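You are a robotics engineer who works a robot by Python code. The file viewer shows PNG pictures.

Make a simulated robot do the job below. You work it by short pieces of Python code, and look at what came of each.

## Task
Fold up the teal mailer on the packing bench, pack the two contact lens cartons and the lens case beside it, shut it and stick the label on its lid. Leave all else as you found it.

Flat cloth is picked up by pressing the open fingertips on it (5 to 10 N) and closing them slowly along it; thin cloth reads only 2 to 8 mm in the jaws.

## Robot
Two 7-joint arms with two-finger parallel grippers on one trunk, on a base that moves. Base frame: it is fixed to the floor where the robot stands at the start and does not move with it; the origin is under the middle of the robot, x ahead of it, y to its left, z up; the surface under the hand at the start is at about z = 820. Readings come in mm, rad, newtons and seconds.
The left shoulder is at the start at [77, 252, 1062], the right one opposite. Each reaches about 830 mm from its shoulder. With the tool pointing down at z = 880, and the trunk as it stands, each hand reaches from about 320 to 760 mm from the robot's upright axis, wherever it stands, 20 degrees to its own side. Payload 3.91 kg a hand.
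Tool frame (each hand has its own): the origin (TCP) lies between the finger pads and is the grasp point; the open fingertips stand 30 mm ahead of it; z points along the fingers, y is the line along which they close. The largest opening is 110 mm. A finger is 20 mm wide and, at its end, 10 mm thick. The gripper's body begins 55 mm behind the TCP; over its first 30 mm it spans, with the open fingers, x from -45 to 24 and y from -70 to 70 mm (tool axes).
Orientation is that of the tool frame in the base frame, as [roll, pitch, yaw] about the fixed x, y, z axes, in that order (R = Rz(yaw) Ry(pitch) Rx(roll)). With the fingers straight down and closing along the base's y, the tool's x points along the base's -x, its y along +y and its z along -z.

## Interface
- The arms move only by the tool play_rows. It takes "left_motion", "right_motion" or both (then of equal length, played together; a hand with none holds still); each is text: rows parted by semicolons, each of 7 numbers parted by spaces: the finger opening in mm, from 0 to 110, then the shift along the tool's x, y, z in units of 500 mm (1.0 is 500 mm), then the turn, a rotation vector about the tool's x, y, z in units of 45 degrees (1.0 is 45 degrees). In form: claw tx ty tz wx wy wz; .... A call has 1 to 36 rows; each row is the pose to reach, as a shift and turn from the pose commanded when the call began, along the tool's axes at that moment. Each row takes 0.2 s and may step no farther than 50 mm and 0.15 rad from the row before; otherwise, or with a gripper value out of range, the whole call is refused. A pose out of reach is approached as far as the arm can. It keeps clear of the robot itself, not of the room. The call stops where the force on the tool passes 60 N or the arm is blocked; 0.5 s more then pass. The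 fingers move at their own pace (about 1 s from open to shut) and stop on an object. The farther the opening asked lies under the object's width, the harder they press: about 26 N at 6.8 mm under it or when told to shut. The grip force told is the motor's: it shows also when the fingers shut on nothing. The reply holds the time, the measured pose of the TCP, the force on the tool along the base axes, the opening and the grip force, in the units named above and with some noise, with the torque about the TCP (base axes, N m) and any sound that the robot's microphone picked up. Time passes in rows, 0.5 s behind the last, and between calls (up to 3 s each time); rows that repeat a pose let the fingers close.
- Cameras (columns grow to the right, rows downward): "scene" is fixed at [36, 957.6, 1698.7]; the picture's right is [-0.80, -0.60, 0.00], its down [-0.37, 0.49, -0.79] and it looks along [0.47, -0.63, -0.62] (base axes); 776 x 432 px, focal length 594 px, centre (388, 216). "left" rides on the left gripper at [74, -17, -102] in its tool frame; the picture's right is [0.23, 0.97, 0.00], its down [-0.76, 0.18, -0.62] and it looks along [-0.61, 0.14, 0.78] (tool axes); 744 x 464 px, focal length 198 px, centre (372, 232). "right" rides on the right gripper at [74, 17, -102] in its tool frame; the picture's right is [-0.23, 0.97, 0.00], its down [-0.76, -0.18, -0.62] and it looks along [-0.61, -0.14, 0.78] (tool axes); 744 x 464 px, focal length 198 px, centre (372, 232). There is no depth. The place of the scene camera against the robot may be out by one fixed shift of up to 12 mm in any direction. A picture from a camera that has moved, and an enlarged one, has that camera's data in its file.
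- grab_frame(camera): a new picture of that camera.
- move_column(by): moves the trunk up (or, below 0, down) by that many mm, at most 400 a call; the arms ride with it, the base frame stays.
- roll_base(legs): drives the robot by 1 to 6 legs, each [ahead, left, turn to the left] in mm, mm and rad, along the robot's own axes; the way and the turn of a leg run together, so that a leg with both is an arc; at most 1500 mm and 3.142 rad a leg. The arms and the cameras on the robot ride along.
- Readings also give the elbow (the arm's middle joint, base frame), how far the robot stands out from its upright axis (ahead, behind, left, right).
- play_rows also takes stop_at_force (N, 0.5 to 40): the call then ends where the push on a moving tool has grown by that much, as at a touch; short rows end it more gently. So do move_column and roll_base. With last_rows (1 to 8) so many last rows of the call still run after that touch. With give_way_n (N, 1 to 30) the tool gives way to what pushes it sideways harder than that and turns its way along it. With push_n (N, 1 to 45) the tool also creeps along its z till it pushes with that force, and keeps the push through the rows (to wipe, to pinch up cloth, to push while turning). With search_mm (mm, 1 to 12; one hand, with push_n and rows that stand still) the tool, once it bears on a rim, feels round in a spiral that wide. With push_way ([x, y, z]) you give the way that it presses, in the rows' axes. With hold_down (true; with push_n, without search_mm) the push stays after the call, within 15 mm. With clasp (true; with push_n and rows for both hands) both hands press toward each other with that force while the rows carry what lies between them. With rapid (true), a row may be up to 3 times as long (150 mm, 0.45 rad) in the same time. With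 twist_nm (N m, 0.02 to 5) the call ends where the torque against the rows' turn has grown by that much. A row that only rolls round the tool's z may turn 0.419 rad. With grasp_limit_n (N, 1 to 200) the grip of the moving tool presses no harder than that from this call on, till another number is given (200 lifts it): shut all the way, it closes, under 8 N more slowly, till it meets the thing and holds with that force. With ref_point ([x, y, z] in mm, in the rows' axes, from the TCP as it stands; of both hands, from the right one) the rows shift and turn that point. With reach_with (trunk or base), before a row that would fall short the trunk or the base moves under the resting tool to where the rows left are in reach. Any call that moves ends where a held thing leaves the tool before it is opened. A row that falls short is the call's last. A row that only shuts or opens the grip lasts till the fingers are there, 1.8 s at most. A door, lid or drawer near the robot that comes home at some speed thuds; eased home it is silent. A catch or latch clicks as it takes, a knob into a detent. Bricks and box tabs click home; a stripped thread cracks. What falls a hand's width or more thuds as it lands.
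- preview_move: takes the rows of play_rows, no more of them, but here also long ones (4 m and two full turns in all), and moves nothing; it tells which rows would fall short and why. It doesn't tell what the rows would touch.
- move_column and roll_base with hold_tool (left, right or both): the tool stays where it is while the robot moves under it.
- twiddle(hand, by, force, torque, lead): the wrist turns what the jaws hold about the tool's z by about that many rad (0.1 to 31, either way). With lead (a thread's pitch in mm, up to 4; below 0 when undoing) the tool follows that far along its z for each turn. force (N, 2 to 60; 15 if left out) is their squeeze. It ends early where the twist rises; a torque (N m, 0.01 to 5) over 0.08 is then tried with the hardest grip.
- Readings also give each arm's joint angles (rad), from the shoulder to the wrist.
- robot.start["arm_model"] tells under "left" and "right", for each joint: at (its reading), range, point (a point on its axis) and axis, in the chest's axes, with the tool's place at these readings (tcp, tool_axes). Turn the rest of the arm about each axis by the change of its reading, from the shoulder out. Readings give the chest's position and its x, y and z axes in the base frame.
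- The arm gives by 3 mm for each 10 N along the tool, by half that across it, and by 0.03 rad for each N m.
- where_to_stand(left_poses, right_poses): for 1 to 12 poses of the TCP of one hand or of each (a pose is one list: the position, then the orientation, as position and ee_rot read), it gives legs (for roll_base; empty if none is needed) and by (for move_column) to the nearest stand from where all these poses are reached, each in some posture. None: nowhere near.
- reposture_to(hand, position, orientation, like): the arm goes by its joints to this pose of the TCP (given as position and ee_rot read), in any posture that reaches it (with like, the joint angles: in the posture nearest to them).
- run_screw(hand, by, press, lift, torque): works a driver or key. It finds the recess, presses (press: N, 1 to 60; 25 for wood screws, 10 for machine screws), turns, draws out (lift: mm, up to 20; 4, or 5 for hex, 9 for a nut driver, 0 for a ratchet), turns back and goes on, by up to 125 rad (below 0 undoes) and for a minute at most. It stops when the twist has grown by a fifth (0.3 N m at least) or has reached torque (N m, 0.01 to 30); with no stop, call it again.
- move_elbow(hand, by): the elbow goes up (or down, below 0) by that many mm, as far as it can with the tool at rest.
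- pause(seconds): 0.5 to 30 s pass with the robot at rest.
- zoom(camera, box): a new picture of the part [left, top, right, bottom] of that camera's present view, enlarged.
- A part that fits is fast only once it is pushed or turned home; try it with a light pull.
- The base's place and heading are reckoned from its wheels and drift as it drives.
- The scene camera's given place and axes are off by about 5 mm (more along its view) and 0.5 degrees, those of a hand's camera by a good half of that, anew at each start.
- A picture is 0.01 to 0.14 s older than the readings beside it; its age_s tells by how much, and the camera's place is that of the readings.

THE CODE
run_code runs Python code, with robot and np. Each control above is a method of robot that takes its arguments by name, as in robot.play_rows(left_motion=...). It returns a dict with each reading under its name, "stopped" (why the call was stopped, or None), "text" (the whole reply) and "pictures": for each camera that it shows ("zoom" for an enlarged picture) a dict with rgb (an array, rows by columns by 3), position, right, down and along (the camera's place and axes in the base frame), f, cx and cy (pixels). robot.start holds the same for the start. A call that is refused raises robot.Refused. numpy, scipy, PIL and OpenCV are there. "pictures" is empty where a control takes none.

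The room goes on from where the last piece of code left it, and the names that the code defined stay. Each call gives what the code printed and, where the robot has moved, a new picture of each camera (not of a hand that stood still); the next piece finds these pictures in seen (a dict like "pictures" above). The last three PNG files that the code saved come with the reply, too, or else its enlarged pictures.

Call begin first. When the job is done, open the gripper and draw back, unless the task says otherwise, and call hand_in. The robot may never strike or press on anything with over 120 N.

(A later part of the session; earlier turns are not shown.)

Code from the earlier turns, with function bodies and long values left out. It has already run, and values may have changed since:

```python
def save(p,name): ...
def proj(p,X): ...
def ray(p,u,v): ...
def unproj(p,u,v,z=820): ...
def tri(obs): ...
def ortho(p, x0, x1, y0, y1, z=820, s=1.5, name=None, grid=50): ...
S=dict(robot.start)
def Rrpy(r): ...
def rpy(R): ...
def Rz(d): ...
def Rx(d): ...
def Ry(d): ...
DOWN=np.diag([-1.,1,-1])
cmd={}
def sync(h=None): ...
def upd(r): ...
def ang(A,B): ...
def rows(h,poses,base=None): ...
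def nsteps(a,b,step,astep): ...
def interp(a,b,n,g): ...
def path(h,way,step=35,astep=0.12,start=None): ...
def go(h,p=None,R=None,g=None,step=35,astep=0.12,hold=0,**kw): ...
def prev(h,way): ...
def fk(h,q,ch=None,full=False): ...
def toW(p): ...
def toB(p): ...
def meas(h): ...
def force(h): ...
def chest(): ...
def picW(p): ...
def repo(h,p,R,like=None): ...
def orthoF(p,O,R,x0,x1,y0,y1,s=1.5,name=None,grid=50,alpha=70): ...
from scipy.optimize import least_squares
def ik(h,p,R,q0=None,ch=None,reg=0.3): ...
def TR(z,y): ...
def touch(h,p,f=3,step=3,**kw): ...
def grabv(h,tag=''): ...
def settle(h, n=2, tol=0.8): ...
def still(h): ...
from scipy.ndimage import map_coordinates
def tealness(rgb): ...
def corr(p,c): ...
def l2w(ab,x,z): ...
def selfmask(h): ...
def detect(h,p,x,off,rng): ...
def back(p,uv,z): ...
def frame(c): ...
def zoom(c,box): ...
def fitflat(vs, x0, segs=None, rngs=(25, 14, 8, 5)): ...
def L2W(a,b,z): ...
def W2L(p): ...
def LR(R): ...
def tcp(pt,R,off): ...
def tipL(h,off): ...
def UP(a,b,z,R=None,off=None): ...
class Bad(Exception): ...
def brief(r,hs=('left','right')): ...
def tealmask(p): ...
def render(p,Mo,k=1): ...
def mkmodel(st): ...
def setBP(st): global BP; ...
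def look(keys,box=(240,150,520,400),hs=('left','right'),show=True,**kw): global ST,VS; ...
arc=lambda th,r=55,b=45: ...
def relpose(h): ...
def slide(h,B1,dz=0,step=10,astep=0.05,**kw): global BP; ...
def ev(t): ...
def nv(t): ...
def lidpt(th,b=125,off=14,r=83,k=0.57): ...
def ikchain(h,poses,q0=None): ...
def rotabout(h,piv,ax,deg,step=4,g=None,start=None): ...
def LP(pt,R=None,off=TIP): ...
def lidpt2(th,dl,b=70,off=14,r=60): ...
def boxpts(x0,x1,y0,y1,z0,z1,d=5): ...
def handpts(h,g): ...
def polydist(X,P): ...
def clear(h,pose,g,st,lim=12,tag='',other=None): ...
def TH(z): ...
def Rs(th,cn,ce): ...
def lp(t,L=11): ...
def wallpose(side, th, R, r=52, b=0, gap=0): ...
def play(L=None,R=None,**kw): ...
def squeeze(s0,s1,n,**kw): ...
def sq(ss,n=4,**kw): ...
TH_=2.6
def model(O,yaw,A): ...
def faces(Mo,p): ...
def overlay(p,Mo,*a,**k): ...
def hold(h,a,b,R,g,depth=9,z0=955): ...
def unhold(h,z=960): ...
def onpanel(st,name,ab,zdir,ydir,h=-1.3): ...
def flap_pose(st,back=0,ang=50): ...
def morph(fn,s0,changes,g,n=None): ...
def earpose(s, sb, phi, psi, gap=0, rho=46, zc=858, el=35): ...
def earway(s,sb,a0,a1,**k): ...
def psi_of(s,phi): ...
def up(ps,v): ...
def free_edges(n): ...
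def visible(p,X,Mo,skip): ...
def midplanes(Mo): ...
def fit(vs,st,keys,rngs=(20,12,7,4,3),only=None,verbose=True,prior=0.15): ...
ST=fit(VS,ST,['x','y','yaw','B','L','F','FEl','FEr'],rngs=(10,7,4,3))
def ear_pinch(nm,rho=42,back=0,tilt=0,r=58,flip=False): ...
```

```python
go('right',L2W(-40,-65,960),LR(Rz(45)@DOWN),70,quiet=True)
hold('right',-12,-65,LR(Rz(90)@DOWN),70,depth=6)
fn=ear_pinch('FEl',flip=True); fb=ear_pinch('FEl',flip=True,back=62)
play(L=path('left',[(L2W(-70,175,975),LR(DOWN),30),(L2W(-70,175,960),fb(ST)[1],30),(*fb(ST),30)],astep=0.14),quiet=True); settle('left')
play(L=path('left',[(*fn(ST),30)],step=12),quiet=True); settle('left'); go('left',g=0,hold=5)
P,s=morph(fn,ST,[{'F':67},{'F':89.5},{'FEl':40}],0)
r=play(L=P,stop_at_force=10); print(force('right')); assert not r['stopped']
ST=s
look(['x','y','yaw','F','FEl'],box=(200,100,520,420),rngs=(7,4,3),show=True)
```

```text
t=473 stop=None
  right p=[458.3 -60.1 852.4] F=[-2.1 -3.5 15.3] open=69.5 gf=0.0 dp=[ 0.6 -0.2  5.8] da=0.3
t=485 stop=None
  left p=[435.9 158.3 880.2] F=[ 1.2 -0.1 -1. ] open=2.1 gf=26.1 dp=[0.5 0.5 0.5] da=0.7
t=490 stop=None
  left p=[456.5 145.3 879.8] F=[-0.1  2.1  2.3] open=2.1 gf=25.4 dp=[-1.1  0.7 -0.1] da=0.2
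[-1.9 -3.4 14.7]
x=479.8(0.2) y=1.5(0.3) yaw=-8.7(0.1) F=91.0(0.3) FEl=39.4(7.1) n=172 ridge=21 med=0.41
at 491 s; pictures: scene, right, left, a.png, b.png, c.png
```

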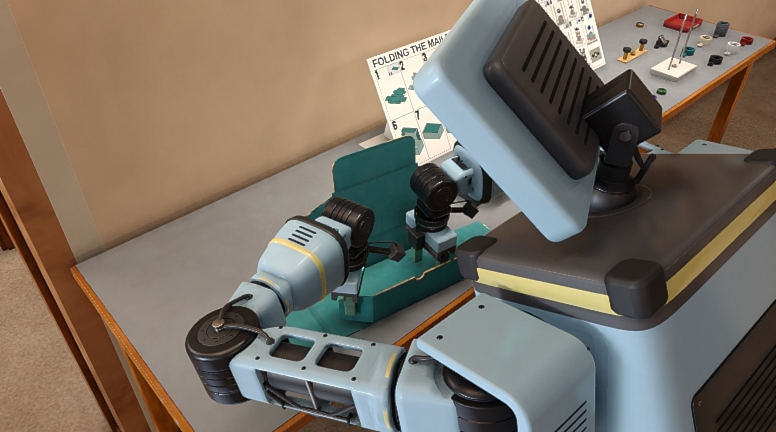

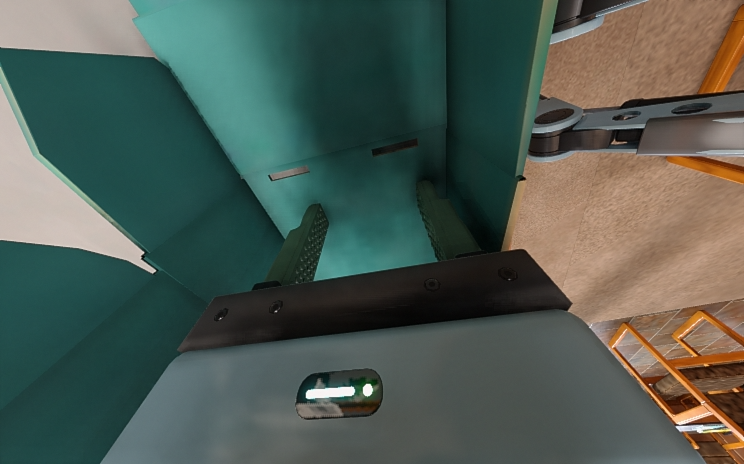

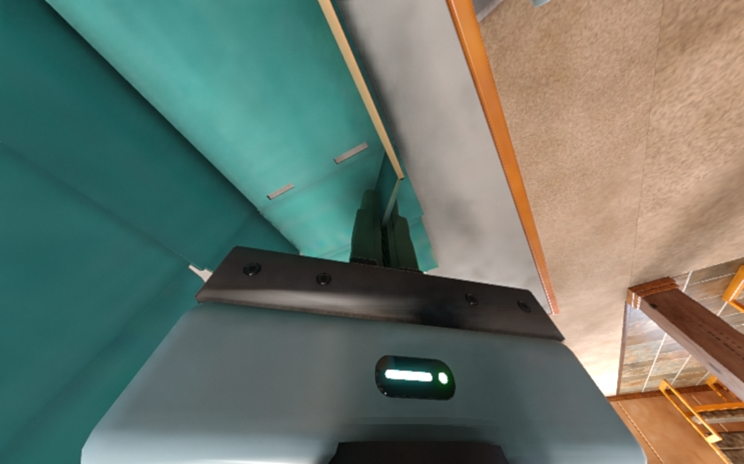

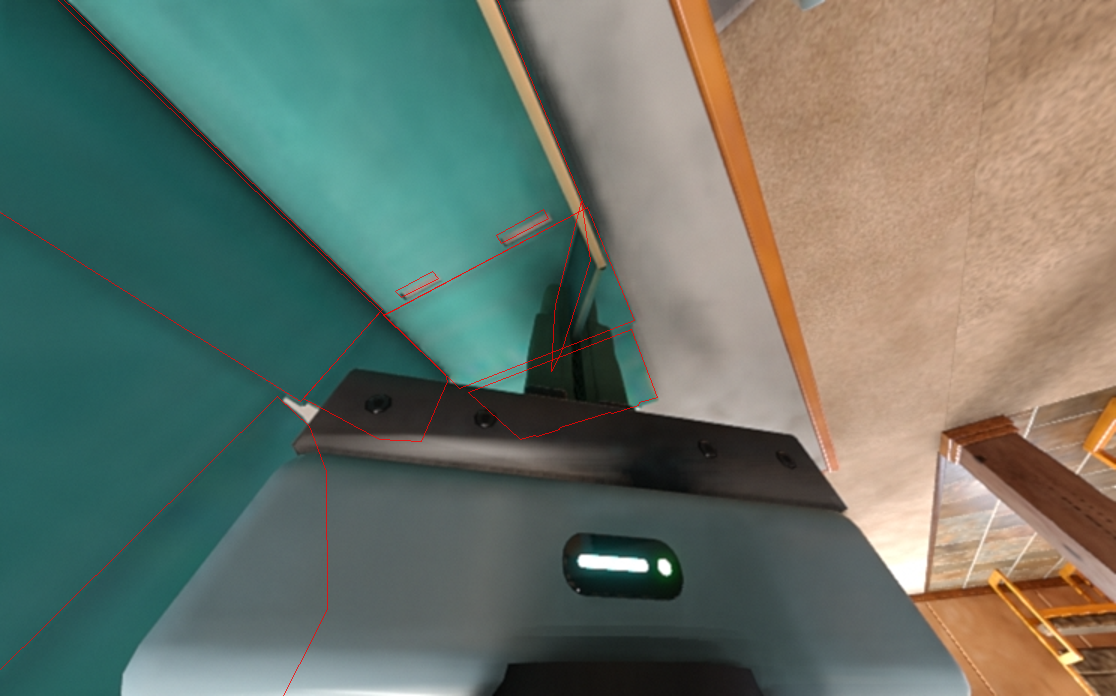

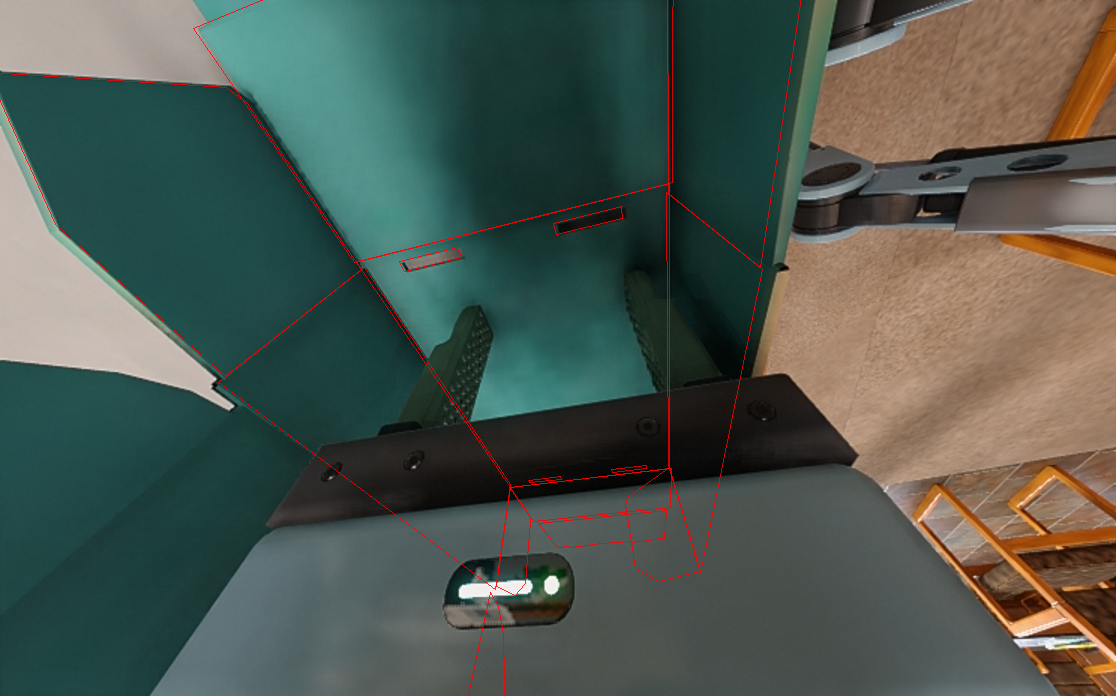

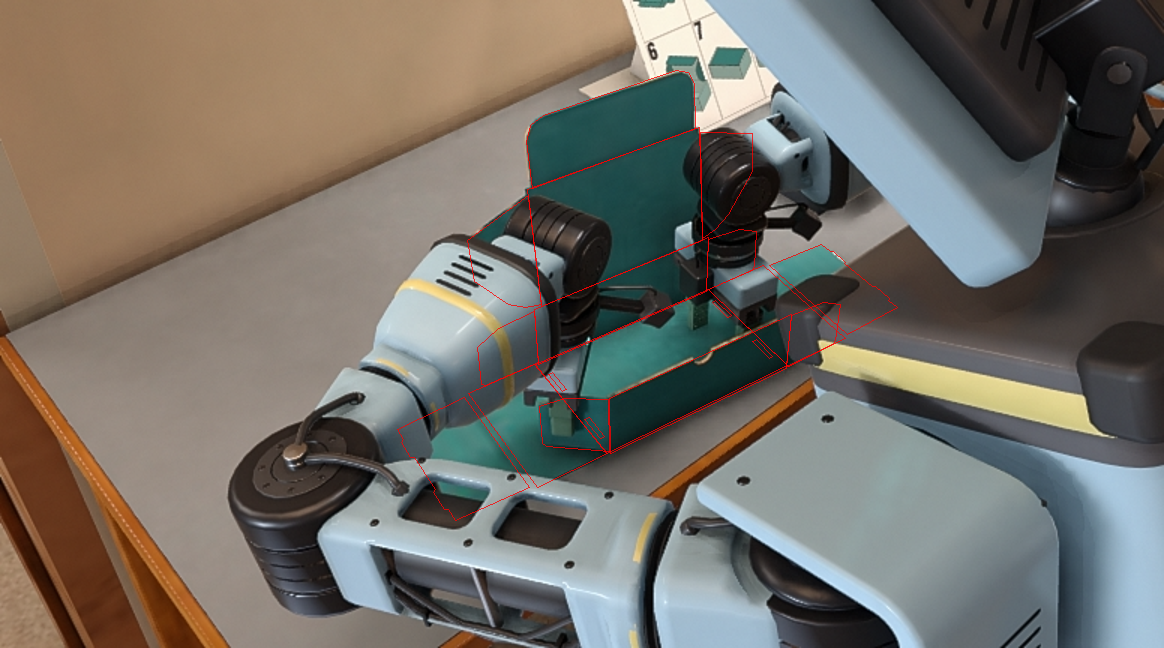

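```python
ST.update(F=89.5,FEl=40,x=479.6,y=2.0,yaw=-8.75); setBP(ST)
P,s=morph(fn,ST,[{'FEl':120},{'FEl':86}],0)
r=play(L=P,stop_at_force=10); print(force('right')); assert not r['stopped']
ST=s
go('left',g=26,hold=4,quiet=True); go('left',cmd['left'][0]+[0,0,70],step=15,quiet=True)
look(['x','y','yaw','F','FEl'],box=(200,100,520,420),rngs=(12,7,4,3),show=False)
overlay(VS[0][1],mkmodel(ST),'a.png',k=1.5); overlay(zoom('left',[280,80,520,260]),mkmodel(ST),'b.png',k=1.5)
```

```text
t=497 stop=None
  left p=[469.2 113.5 879.6] F=[0.1 3.9 1. ] open=2.2 gf=25.8 dp=[ 1.   0.5 -0.5] da=0.2
[-1.5 -3.2 14.2]
x=479.1(0.1) y=2.6(0.3) yaw=-8.6(0.1) F=89.2(0.2) FEl=72.1(0.7) n=242 ridge=30 med=0.50
at 501 s; pictures: scene, left, a.png, b.png
```

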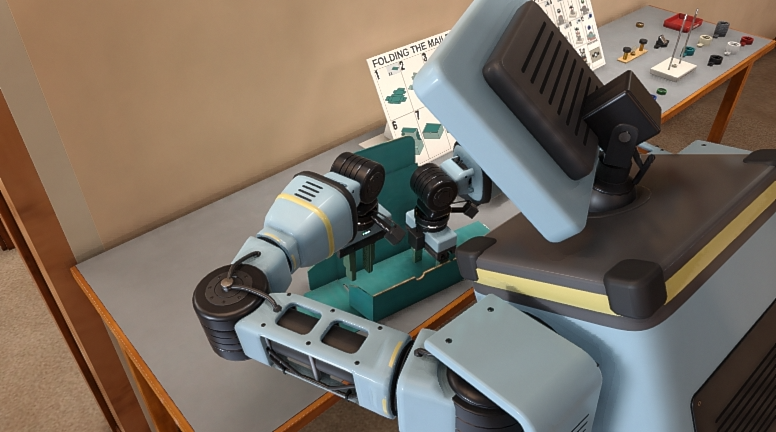

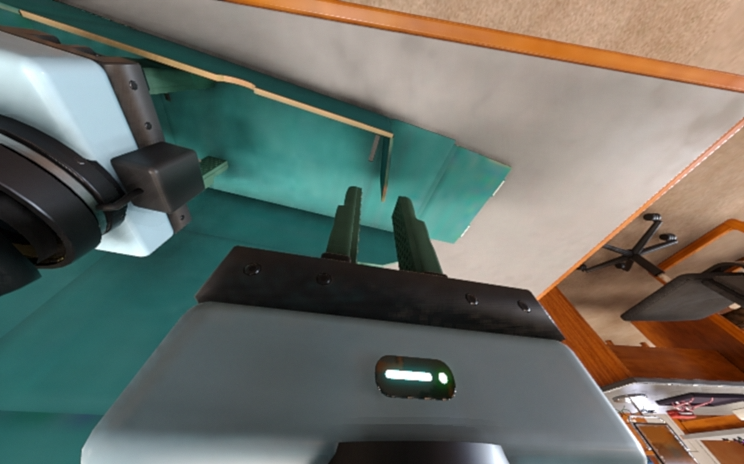

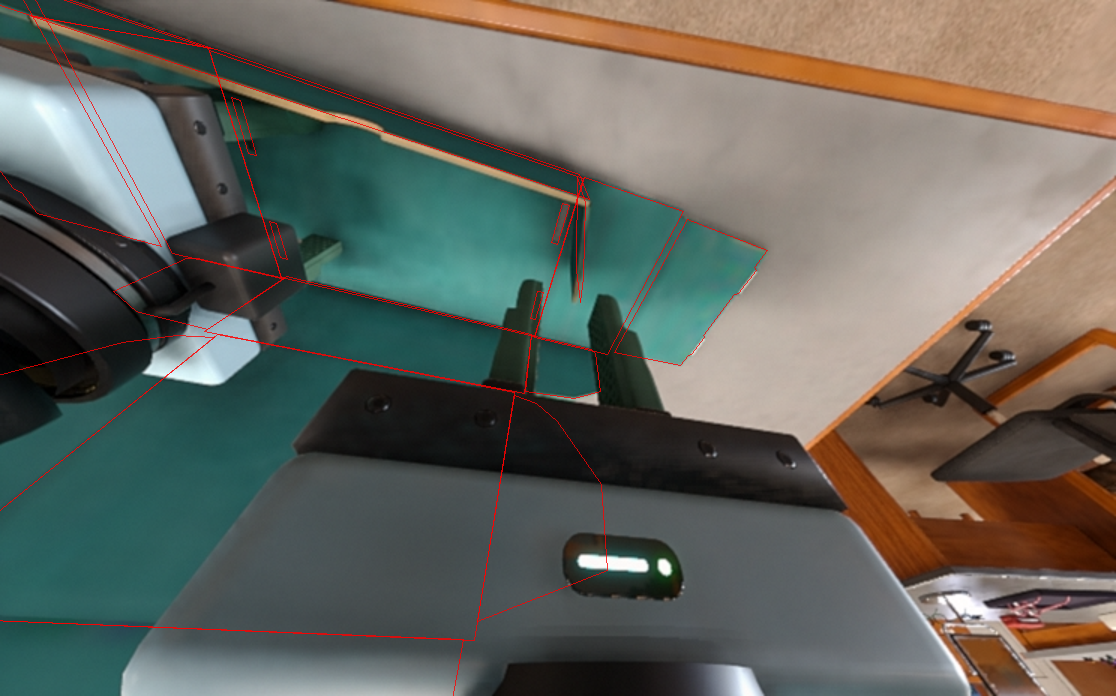

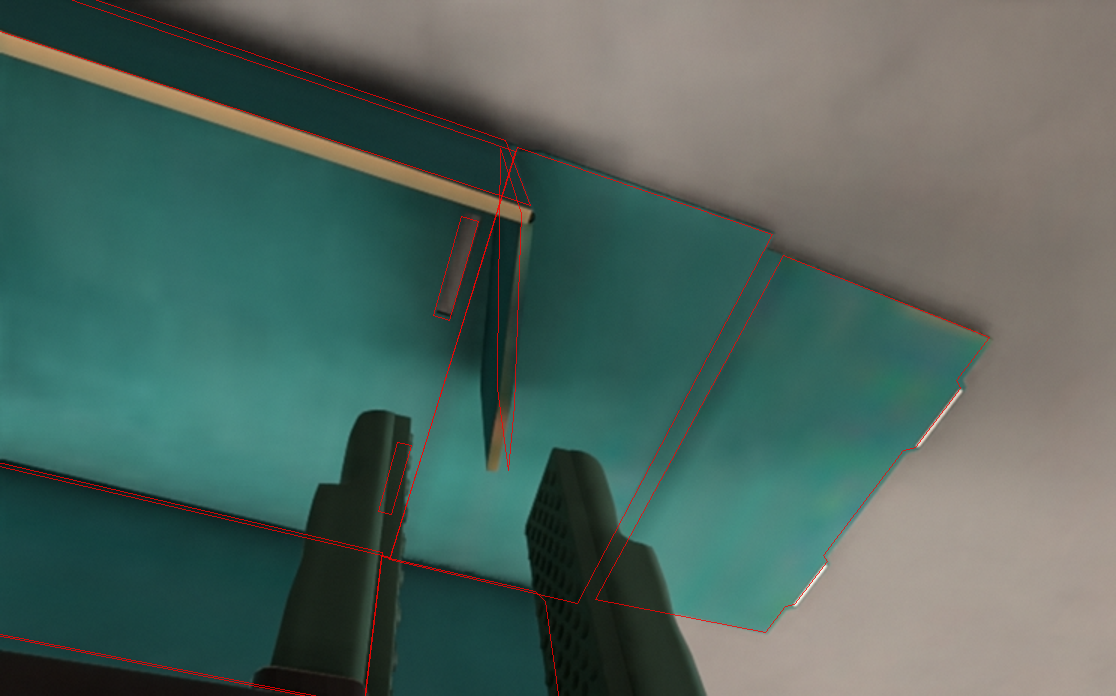

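```python
ST.update(F=89.3,FEl=78,x=479.4,y=2.2,yaw=-8.7); setBP(ST)
play(L=path('left',[(*fb(ST),26)],step=12),quiet=True); settle('left')
play(L=path('left',[(*fn(ST),26)],step=12),quiet=True); go('left',g=0,hold=5,quiet=True)
P,s=morph(fn,ST,[{'FEl':133},{'FEl':89}],0)
r=play(L=P,stop_at_force=10); print(force('right')); assert not r['stopped']
ST=s
go('left',g=26,hold=4,quiet=True); go('left',cmd['left'][0]+[0,0,70],step=15,quiet=True)
look(['x','y','yaw','F'],box=(200,100,520,420),rngs=(7,4,3),show=False)
overlay(zoom('left',[280,80,520,260]),mkmodel(ST),'b.png',k=1.5)
```

```text
t=512 stop=None
  left p=[466.4 112.7 880.6] F=[0.1 3.7 0.2] open=2.3 gf=26.2 dp=[-1.1  1.7  0.4] da=0.5
[-1.3 -3.  14.5]
x=480.1(0.1) y=2.4(0.3) yaw=-8.8(0.0) F=89.6(0.2) n=278 ridge=44 med=0.71
at 515 s; pictures: scene, left, b.png
```

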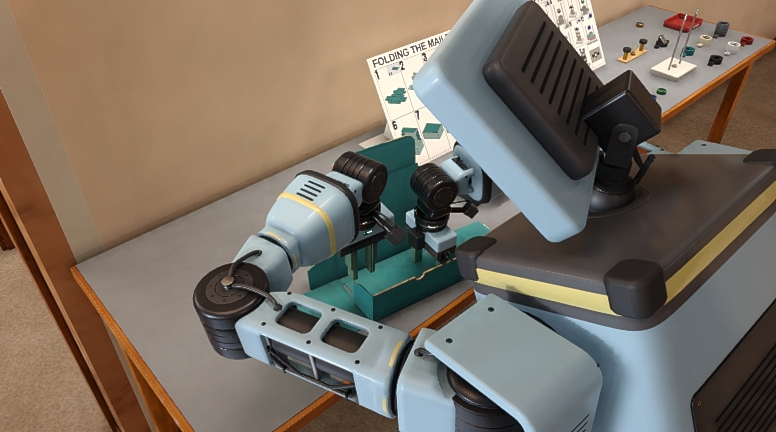

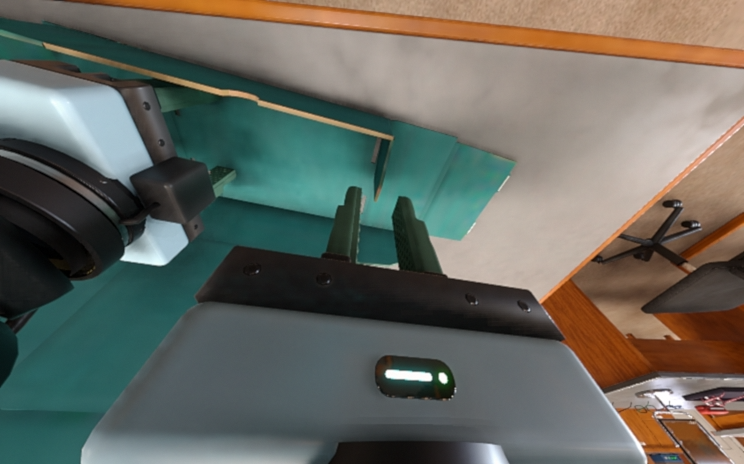

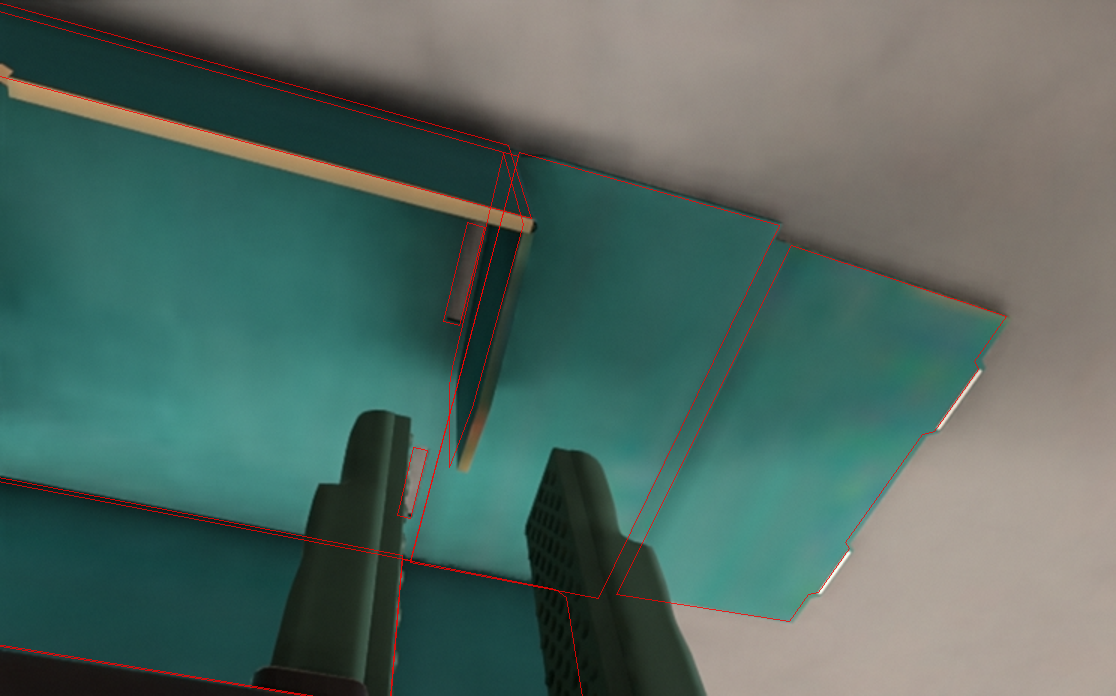

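```python
ST['FEl']=87.5
oth=(*meas('right'),70)
for tilt,rho,r_,ts in ((52,44,48,(0,45,75,90,105)),(35,50,55,(50,75,90,110,130)),(42,52,55,(0,20,50,90,110,130))):
    fn=ear_pinch('BEl',rho=rho,tilt=tilt,r=r_)
    for t in ts: clear('left',fn({**ST,'BEl':t}),3,{**ST,'BEl':t},lim=12,tag='tilt %d phi %d'%(tilt,t),other=oth)
    ikchain('left',[fn({**ST,'BEl':t}) for t in ts[::2]],q0=[1.45, 0.65, -1.03, 1.22, 2.04, -1.39, -1.46])
```

```text
tilt 52 phi 0 tip-BEl 0; finger-BEl 0; body-LFl 10
tilt 52 phi 45 tip-BEl 0; finger-BEl 0
tilt 52 phi 75 tip-BEl 0; finger-FEl 3; finger-BEl 0; body-F 9; body-FEl 1
tilt 52 phi 90 tip-BEl 0; finger-FEl 3; finger-BEl 0; body-FEl 0; cam-F 9; cam-FEl 9
tilt 52 phi 105 tip-B 10; tip-BEl 0; finger-FEl 6; finger-BEl 0; body-FEl 1; cam-F 0
[1.5, 0.52, -1.08, 1.15, 1.95, -1.29, -1.33] err 0.0 elbow [ 318.4  416.  1004.1] wrist [597.8 286.2 986.7]
[1.01, 0.51, -0.85, 2.04, 0.29, -1.21, 0.63] err 0.0 elbow [225.6 417.1 898.6] wrist [390.9 173.2 990.4]
[0.99, 0.21, -0.91, 1.94, -0.2, -1.63, 0.98] err 0.0 elbow [234.8 320.8 869.5] wrist [375.4  74.1 990.4]
tilt 35 phi 50 tip-BEl 0; finger-BEl 0
tilt 35 phi 75 tip-BEl 0; finger-FEl 9; finger-BEl 0
tilt 35 phi 90 tip-BEl 0; finger-FEl 10; finger-BEl 0
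tilt 35 phi 110 tip-BEl 0; finger-BEl 0; body-OTHER.body 12; cam-F 10; wrist-OTHER.wrist 17
tilt 35 phi 130 tip-B 11; tip-BEl 0; finger-BEl 0; body-L 5; body-OTHER.body 2; body-OTHER.wrist 11; cam-F 1; cam-OTHER.finger 6; cam-OTHER.body 1; wrist-OTHER.body 3; wrist-OTHER.wrist 2
[1.29, 0.62, -0.94, 1.86, 0.98, -1.25, 0.12] err 0.0 elbow [273.6 447.1 966.1] wrist [ 464.4  214.4 1034.8]
[1.18, 0.37, -0.92, 1.96, 0.39, -1.67, 0.87] err 0.0 elbow [276.8 370.7 918.3] wrist [ 411.9  119.2 1035.5]
[1.09, -0.07, -0.77, 1.67, -0.21, -2.01, 1.16] err 0.0 elbow [264.3 227.7 891.4] wrist [ 432.8   12.5 1034.8]
tilt 42 phi 0 tip-BEl 0; finger-BEl 0; body-LFl 1
tilt 42 phi 20 tip-BEl 0; finger-BEl 0; body-LFl 5
tilt 42 phi 50 tip-BEl 0; finger-BEl 0
tilt 42 phi 90 tip-BEl 0; finger-FEl 7; finger-BEl 0; body-FEl 12
tilt 42 phi 110 tip-BEl 0; finger-BEl 0; body-FEl 11; body-OTHER.body 10; cam-F 3
tilt 42 phi 130 tip-B 11; tip-BEl 0; finger-BEl 0; body-L 12; body-OTHER.body 1; body-OTHER.wrist 9; cam-F 0; cam-OTHER.finger 1; cam-OTHER.body 0; wrist-OTHER.body 2; wrist-OTHER.wrist 1
[1.57, 0.54, -1.15, 1.22, 1.83, -1.32, -1.21] err 0.0 elbow [ 325.6  419.8 1023.3] wrist [ 596.2  271.6 1017.9]
[1.26, 0.69, -0.97, 1.9, 0.96, -1.08, 0.14] err 0.0 elbow [259.6 466.2 968.7] wrist [ 450.8  229.6 1020.6]
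[1.12, 0.19, -0.95, 1.9, 0.01, -1.83, 1.1] err 0.0 elbow [269.5 313.2 894.9] wrist [ 392.9   60.1 1021.2]
at 515 s; pictures: none, as the robot has not moved
```

```python
ST['BEl']=0
fn=ear_pinch('BEl',rho=49,tilt=51,r=54); fb=ear_pinch('BEl',rho=49,tilt=51,r=54,back=62)
for t in (0,75): clear('left',fn({**ST,'BEl':t}),3,{**ST,'BEl':t},lim=12,tag='phi %d'%t,other=oth)
clear('left',fn(ST),28,ST,lim=12);clear('left',fb(ST),28,ST,lim=12)
play(L=path('left',[(L2W(-30,200,965),LR(Rz(-30)@DOWN),28),(L2W(30,260,950),LR(Rx(-30)@Rz(-90)@DOWN)),fb(ST)],step=25),quiet=True); settle('left')
look(['x','y','yaw','B','L'],box=(200,100,520,420),rngs=(7,4,3),show=False)
overlay(VS[0][1],mkmodel(ST),'a.png',k=1.5)
```

```text
phi 0 tip-BEl 0; finger-BEl 0; body-LFl 9
phi 75 tip-BEl 0; finger-FEl 5; finger-BEl 0; body-F 11; body-FEl 2
 body-LFl 9
 
x=480.4(0.1) y=1.6(0.2) yaw=-8.8(0.1) B=87.7(0.3) L=-2.8(0.5) n=352 ridge=28 med=0.52
at 520 s; pictures: scene, left, a.png
```

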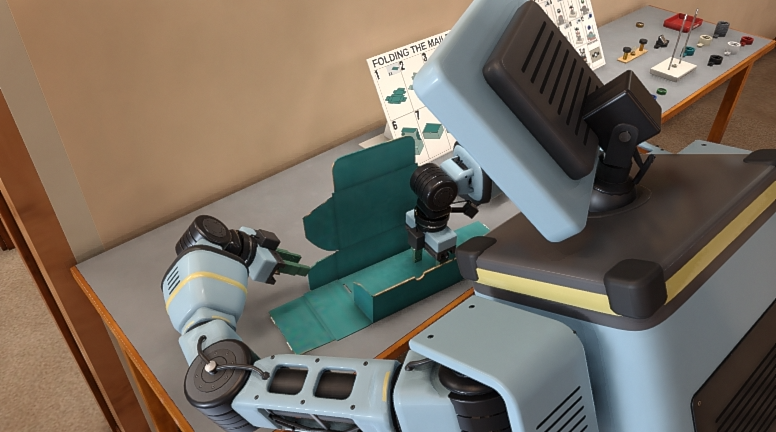

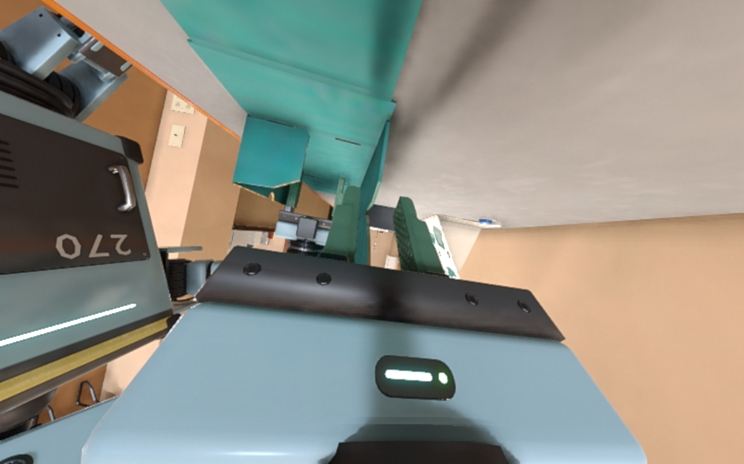

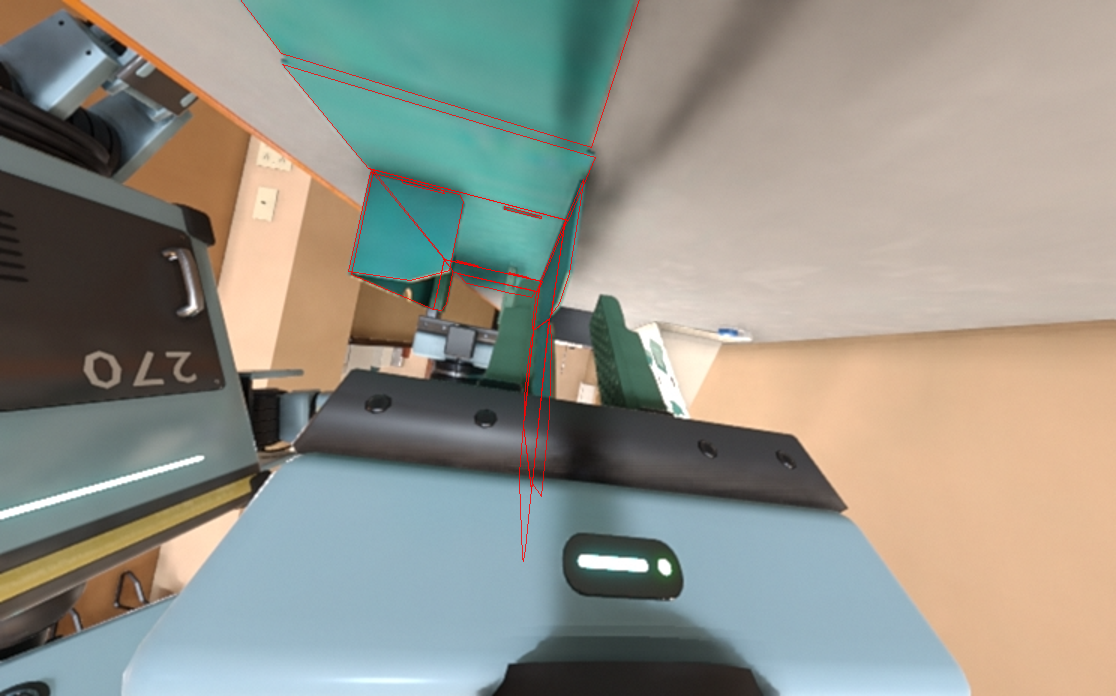

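```python
ST.update(B=88.5,L=-4.5)
play(L=path('left',[(*fn(ST),28)],step=12),quiet=True); settle('left'); go('left',g=0,hold=5)
P,s=morph(fn,ST,[{'BEl':72},{'BEl':36}],0)
r=play(L=P,stop_at_force=8); print(force('right')); assert not r['stopped']
ST=s
go('left',g=26,hold=4,quiet=True); play(L=path('left',[(*fb(ST),26)],step=15),quiet=True)
look(['x','y','yaw','B','BEl'],box=(200,100,520,420),rngs=(10,7,4,3),show=False)
overlay(VS[0][1],mkmodel(ST),'a.png',k=1.5)
def psi_of(s,phi): return np.interp(phi,[0,60,90,125],[-15,-8,0,8])
for t in (35,60,90,110,125):
    clear('left',earpose(1,1,t,psi_of(1,t),rho=46,zc=838,el=43),0,{**ST,'BEl':t},lim=15,tag='%d'%t,other=oth)
```

```text
t=524 stop=None
  left p=[574.9 142.4 876.3] F=[-2.4 -0.4  1.4] open=2.4 gf=25.8 dp=[ 0.5 -0.1  0.6] da=0.5
t=530 stop=None
  left p=[545.7 137.8 876.4] F=[-1.1 -2.9  3.6] open=2.4 gf=26.1 dp=[ 1.2 -0.1 -0. ] da=0.3
[ 0.4 -0.2 14. ]
x=480.8(0.1) y=1.9(0.2) yaw=-9.0(0.0) B=90.4(0.1) BEl=34.3(0.4) n=339 ridge=24 med=0.43
35 tip-TABLE 11; tip-BEl 2; tip-Sl 8; finger-BEl 15
60 tip-TABLE 11; tip-BEl 2; tip-Sl 8
90 tip-TABLE 11; tip-base 14; tip-BEl 2; tip-Sl 8
110 tip-TABLE 11; tip-base 8; tip-BEl 2; tip-Sl 8; finger-FEl 14; body-LFl 15
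125 tip-TABLE 11; tip-base 8; tip-BEl 2; tip-Sl 14; finger-FEl 14; body-LFl 8
at 534 s; pictures: scene, left, a.png
```

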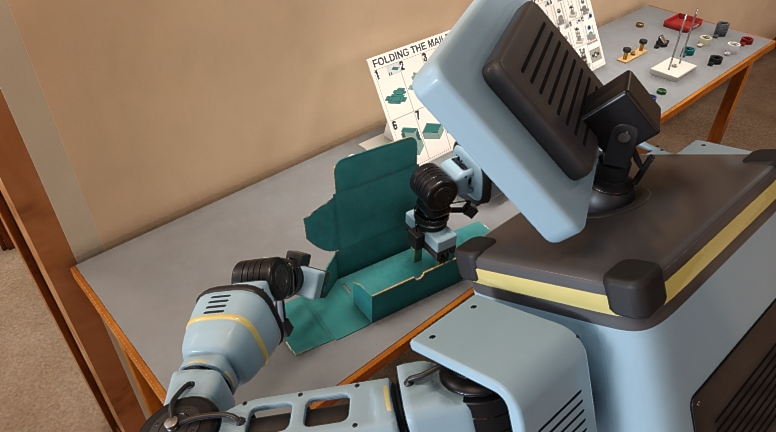

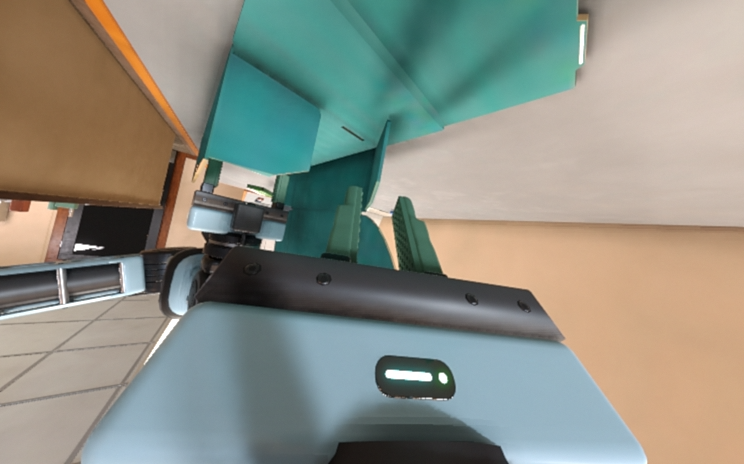

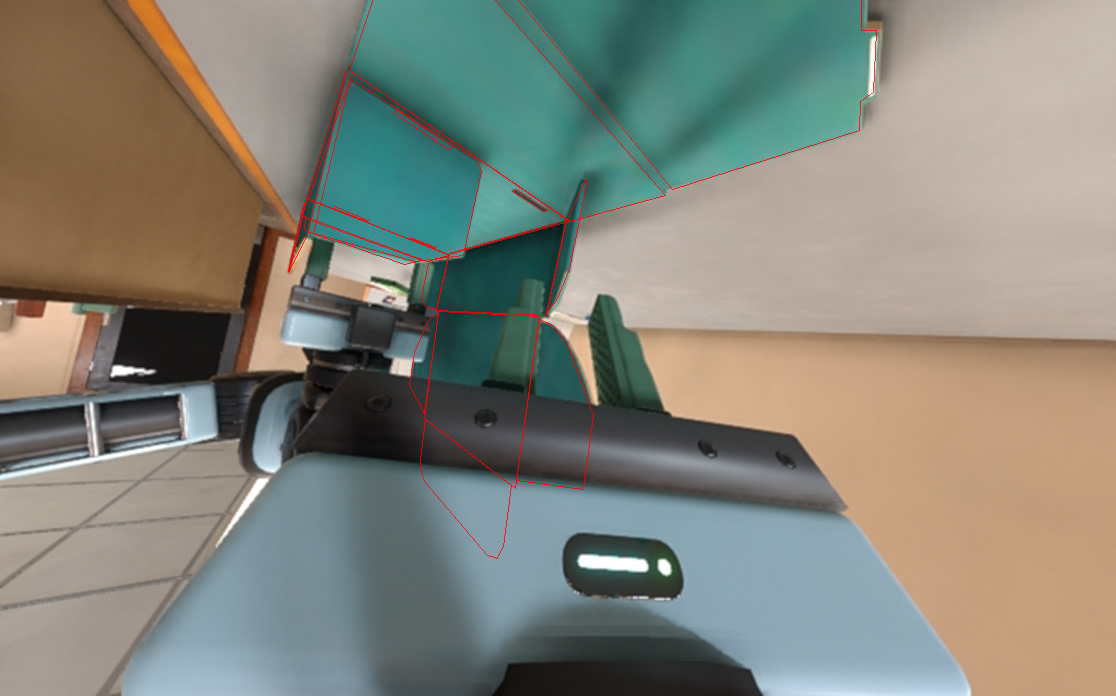

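```python
def psi_of(s,phi): return np.interp(phi,[0,60,90,125],[-15,-8,2,12])
kw=dict(rho=46,zc=835,el=43)
p0=earpose(1,1,33,psi_of(1,33),gap=7,**kw)
play(L=path('left',[(*up(cmd['left'],[0,30,10]),0),up(p0,[10,45,35]),p0],step=15),quiet=True); settle('left')
r=play(L=path('left',earway(1,1,30,124,**kw),step=8,astep=0.08),stop_at_force=4); print(force('right'))
if not r['stopped']:
    r=play(L=path('left',earway(1,1,124,72,**kw)+[up(earpose(1,1,72,0,**kw),[0,25,20])],step=12,astep=0.1),quiet=True)
    go('left',L2W(-20,200,950),LR(Rz(-90)@DOWN),step=20,quiet=True)
    go('left',L2W(0,150,960),LR(Rz(-90)@DOWN),step=20,quiet=True)
    ST['BEl']=87
look(['x','y','yaw','B','F'],box=(200,100,520,420),rngs=(7,4,3),show=False)
overlay(VS[0][1],mkmodel(ST),'a.png',k=1.5); overlay(zoom('left',[260,100,500,260]),mkmodel(ST),'b.png',k=1.5)
```

```text
t=542 stop=None
  left p=[519.7 108.  854.9] F=[0.1 2.9 0. ] open=0.2 gf=19.6 dp=[ 1.2  1.2 -0.6] da=0.3
[ 0.1 -0.7 13.8]
x=480.7(0.2) y=2.9(0.2) yaw=-8.9(0.1) B=89.7(0.1) F=90.5(0.3) n=262 ridge=30 med=0.55
at 549 s; pictures: scene, left, a.png, b.png
```

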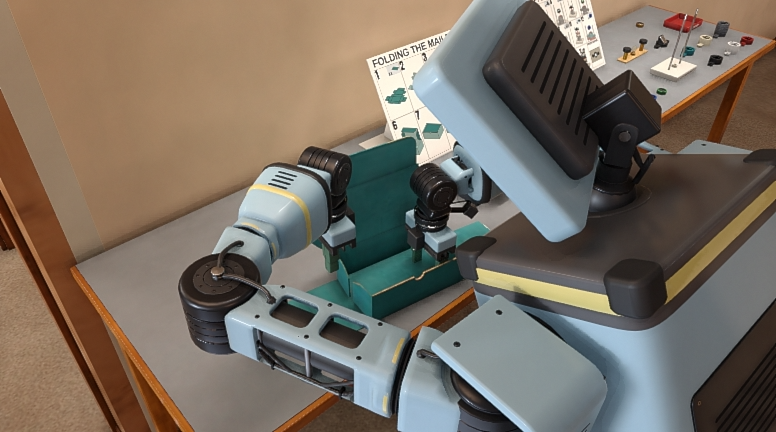

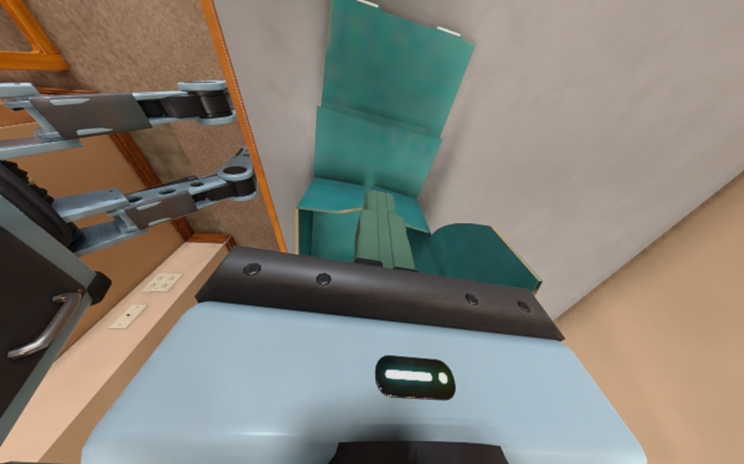

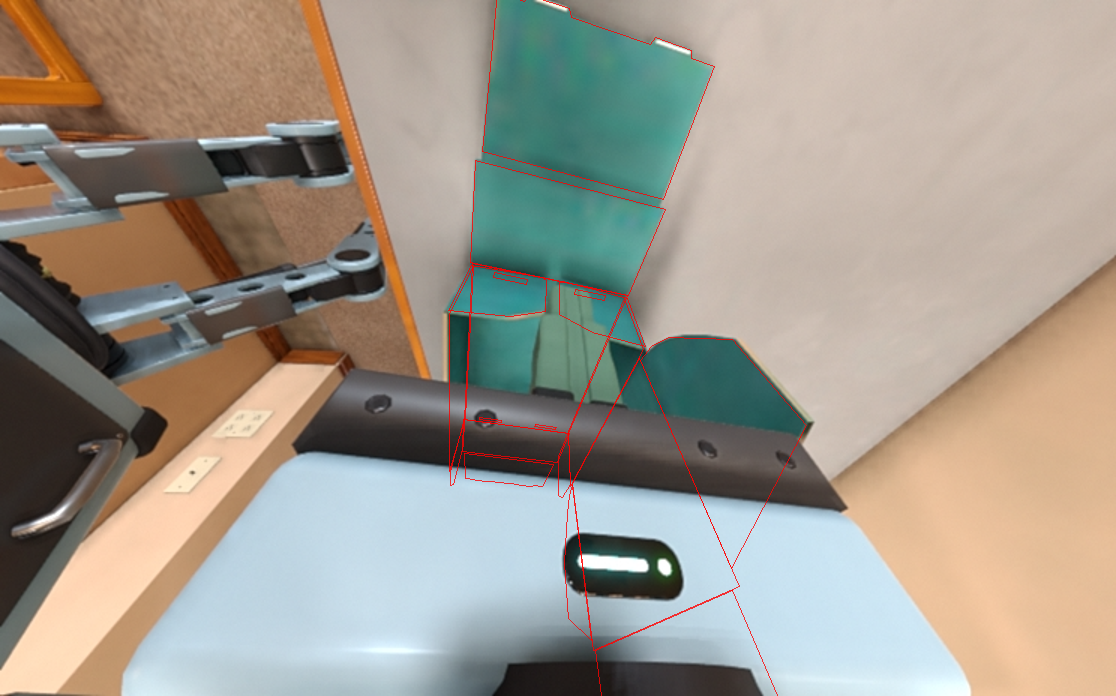

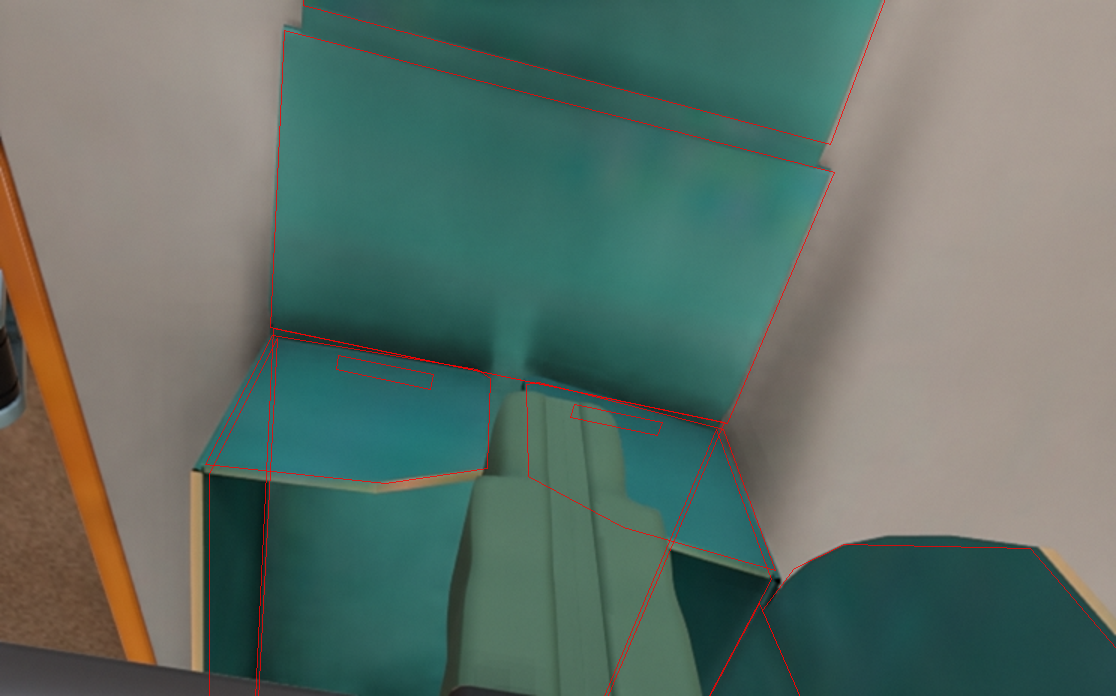

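```python
ST.update(x=480.4,y=2.4,yaw=-8.85,F=89.5,B=89.5); setBP(ST)
p0=earpose(1,1,80,psi_of(1,80),gap=7,**kw)
play(L=path('left',[(L2W(-10,200,950),),up(p0,[0,45,45]),p0],step=20),quiet=True); settle('left')
r=play(L=path('left',earway(1,1,80,128,**kw),step=8,astep=0.08),stop_at_force=4); print(force('right'))
assert not r['stopped']
r=play(L=path('left',earway(1,1,128,76,**kw)+[up(earpose(1,1,76,0,**kw),[0,25,20])],step=12,astep=0.1),quiet=True)
play(L=path('left',[(L2W(-20,190,955),LR(Rz(-60)@DOWN),40),(L2W(-15,120,960),LR(DOWN),60)],step=20),quiet=True)
ST['BEl']=88
look(['x','y','yaw','B','F'],box=(200,100,520,420),rngs=(7,4,3),show=False)
overlay(zoom('left',[260,90,500,250]),mkmodel(ST),'b.png',k=1.5)
```

```text
t=556 stop=None
  left p=[516.8 104.8 854.1] F=[ 0.3  1.3 -0.2] open=0.2 gf=19.3 dp=[-1.5  0.2 -1.4] da=0.5
[ 0.1 -2.2 14.8]
x=481.2(0.1) y=4.1(0.3) yaw=-9.0(0.0) B=88.7(0.2) F=89.2(0.2) n=265 ridge=50 med=0.53
at 563 s; pictures: scene, left, b.png
```

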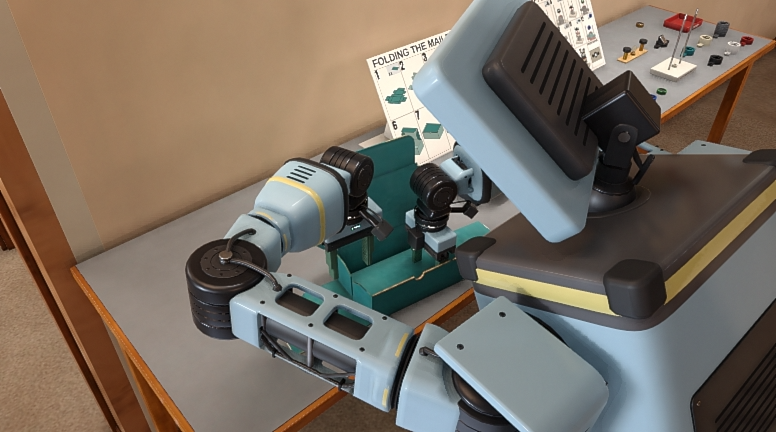

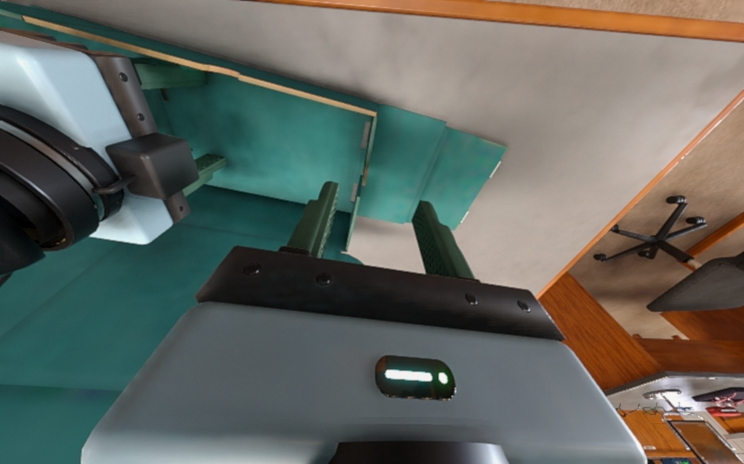

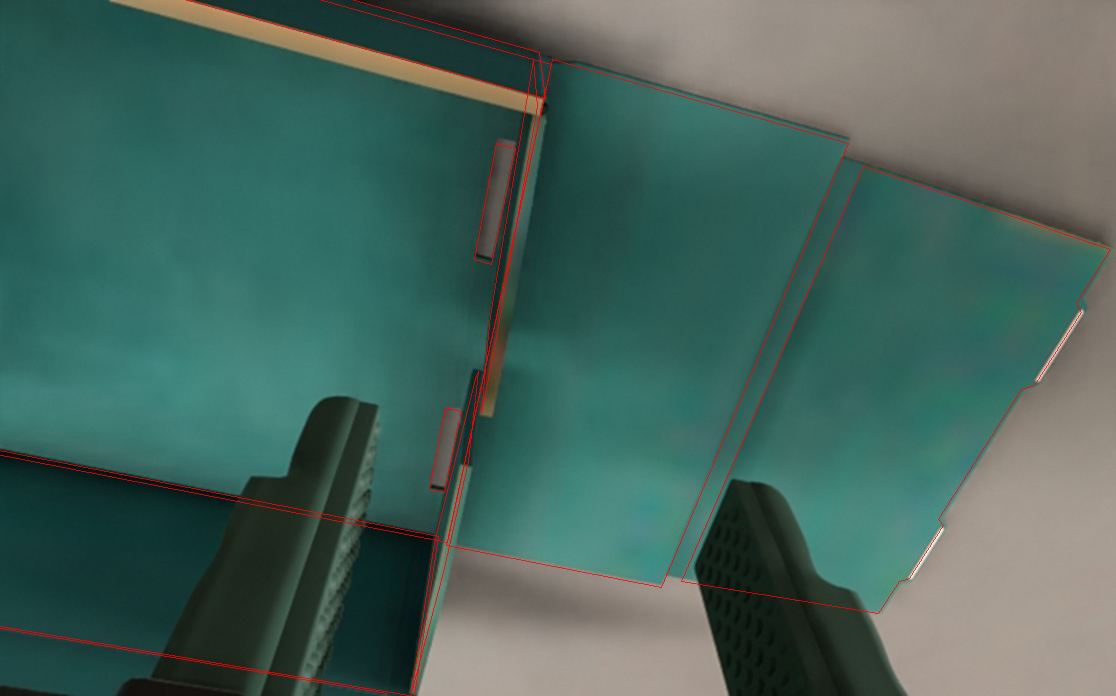

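```python
ST.update(x=480.5,y=2.6,yaw=-8.9,F=89.3,B=89.3,BEl=88.5); setBP(ST)
go('left',L2W(-40,280,990),LR(Rz(-45)@DOWN),70,quiet=True,step=25)
unhold('right',950)
def grab_front(h,b):
    RR=LR(Rz(90 if h=='right' else -90)@DOWN)
    go(h,L2W(-69.5,b,950),RR,36,quiet=True,step=20); settle(h); go(h,L2W(-69.5,b,880),step=12,quiet=True); settle(h); go(h,g=0,hold=6)
def release(h,dz=70,g=36):
    go(h,g=g,hold=4,quiet=True); go(h,cmd[h][0]+[0,0,dz],step=15,quiet=True)
grab_front('right',-40); slide('right',[465,65,0.9],dz=0.5); release('right')
go('right',L2W(-70,-160,960),quiet=True,step=25)
look(['x','y','yaw','B','F'],box=(200,100,520,420),rngs=(10,7,4,3),show=False)
hold('left',-12,60,LR(Rz(-90)@DOWN),70,depth=6)
look(['x','y','yaw','B','F','FEr','BEr'],box=(200,100,520,420),rngs=(7,4,3),show=False)
overlay(VS[1][1],mkmodel(ST),'a.png',k=1.5)
fn=ear_pinch('FEr',flip=True); oth=(*meas('left'),70)
for t in (0,60,90,133): clear('right',fn({**ST,'FEr':t}),3,{**ST,'FEr':t},lim=20,tag='%d'%t,other=oth)
ikchain('right',[fn({**ST,'FEr':t}) for t in (0,60,133)],q0=[1.55, 0.58, -1.22, 1.93, 1.25, -1.79, 2.66])
```

```text
t=574 stop=None
  right p=[405.6 -25.6 877.8] F=[-0.3  0.5  0.5] open=2.6 gf=26.1 dp=[-0.1  0.5 -2.2] da=0.3
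t=576 stop=None
  right p=[395.8  24.9 880.5] F=[ 0.5 -0.2  0.2] open=2.6 gf=25.9 dp=[-0.3  1.   0. ] da=0.4
x=465.4(0.2) y=66.9(0.1) yaw=0.9(0.0) B=88.5(0.1) F=91.5(0.2) n=394 ridge=28 med=0.74
t=587 stop=None
  left p=[451.6 127.6 851.5] F=[-1.2  1.7 13.5] open=69.6 gf=0.1 dp=[-0.9  0.9  4.9] da=0.2
x=463.1(0.3) y=66.9(0.2) yaw=1.2(0.1) B=88.0(0.1) F=91.5(0.3) FEr=-2.3(1.1) BEr=0.5(0.7) n=276 ridge=29 med=0.81
0 tip-FEr 0; finger-FEr 0
60 tip-FEr 0; finger-FEr 0
90 tip-FEr 0; finger-FEr 0
133 tip-F 15; tip-FEr 0; finger-F 11; finger-FEr 0; wrist-OTHER.wrist 26
[1.48, 0.51, -1.19, 2.03, 1.2, -1.85, 2.93] err 0.0 elbow [ 315.4 -368.1  996.6] wrist [ 402.6  -81.2 1069.7]
[1.6, 0.45, -1.29, 1.86, 1.25, -1.76, 1.83] err 0.0 elbow [ 337.7 -347.8 1023.1] wrist [ 438.8  -59.7 1068.7]
[1.69, 0.33, -1.41, 1.79, 1.3, -1.69, 0.65] err 0.0 elbow [ 358.3 -308.6 1043.5] wrist [ 432.5  -10.1 1068.9]
at 587 s; pictures: scene, right, left, a.png
```

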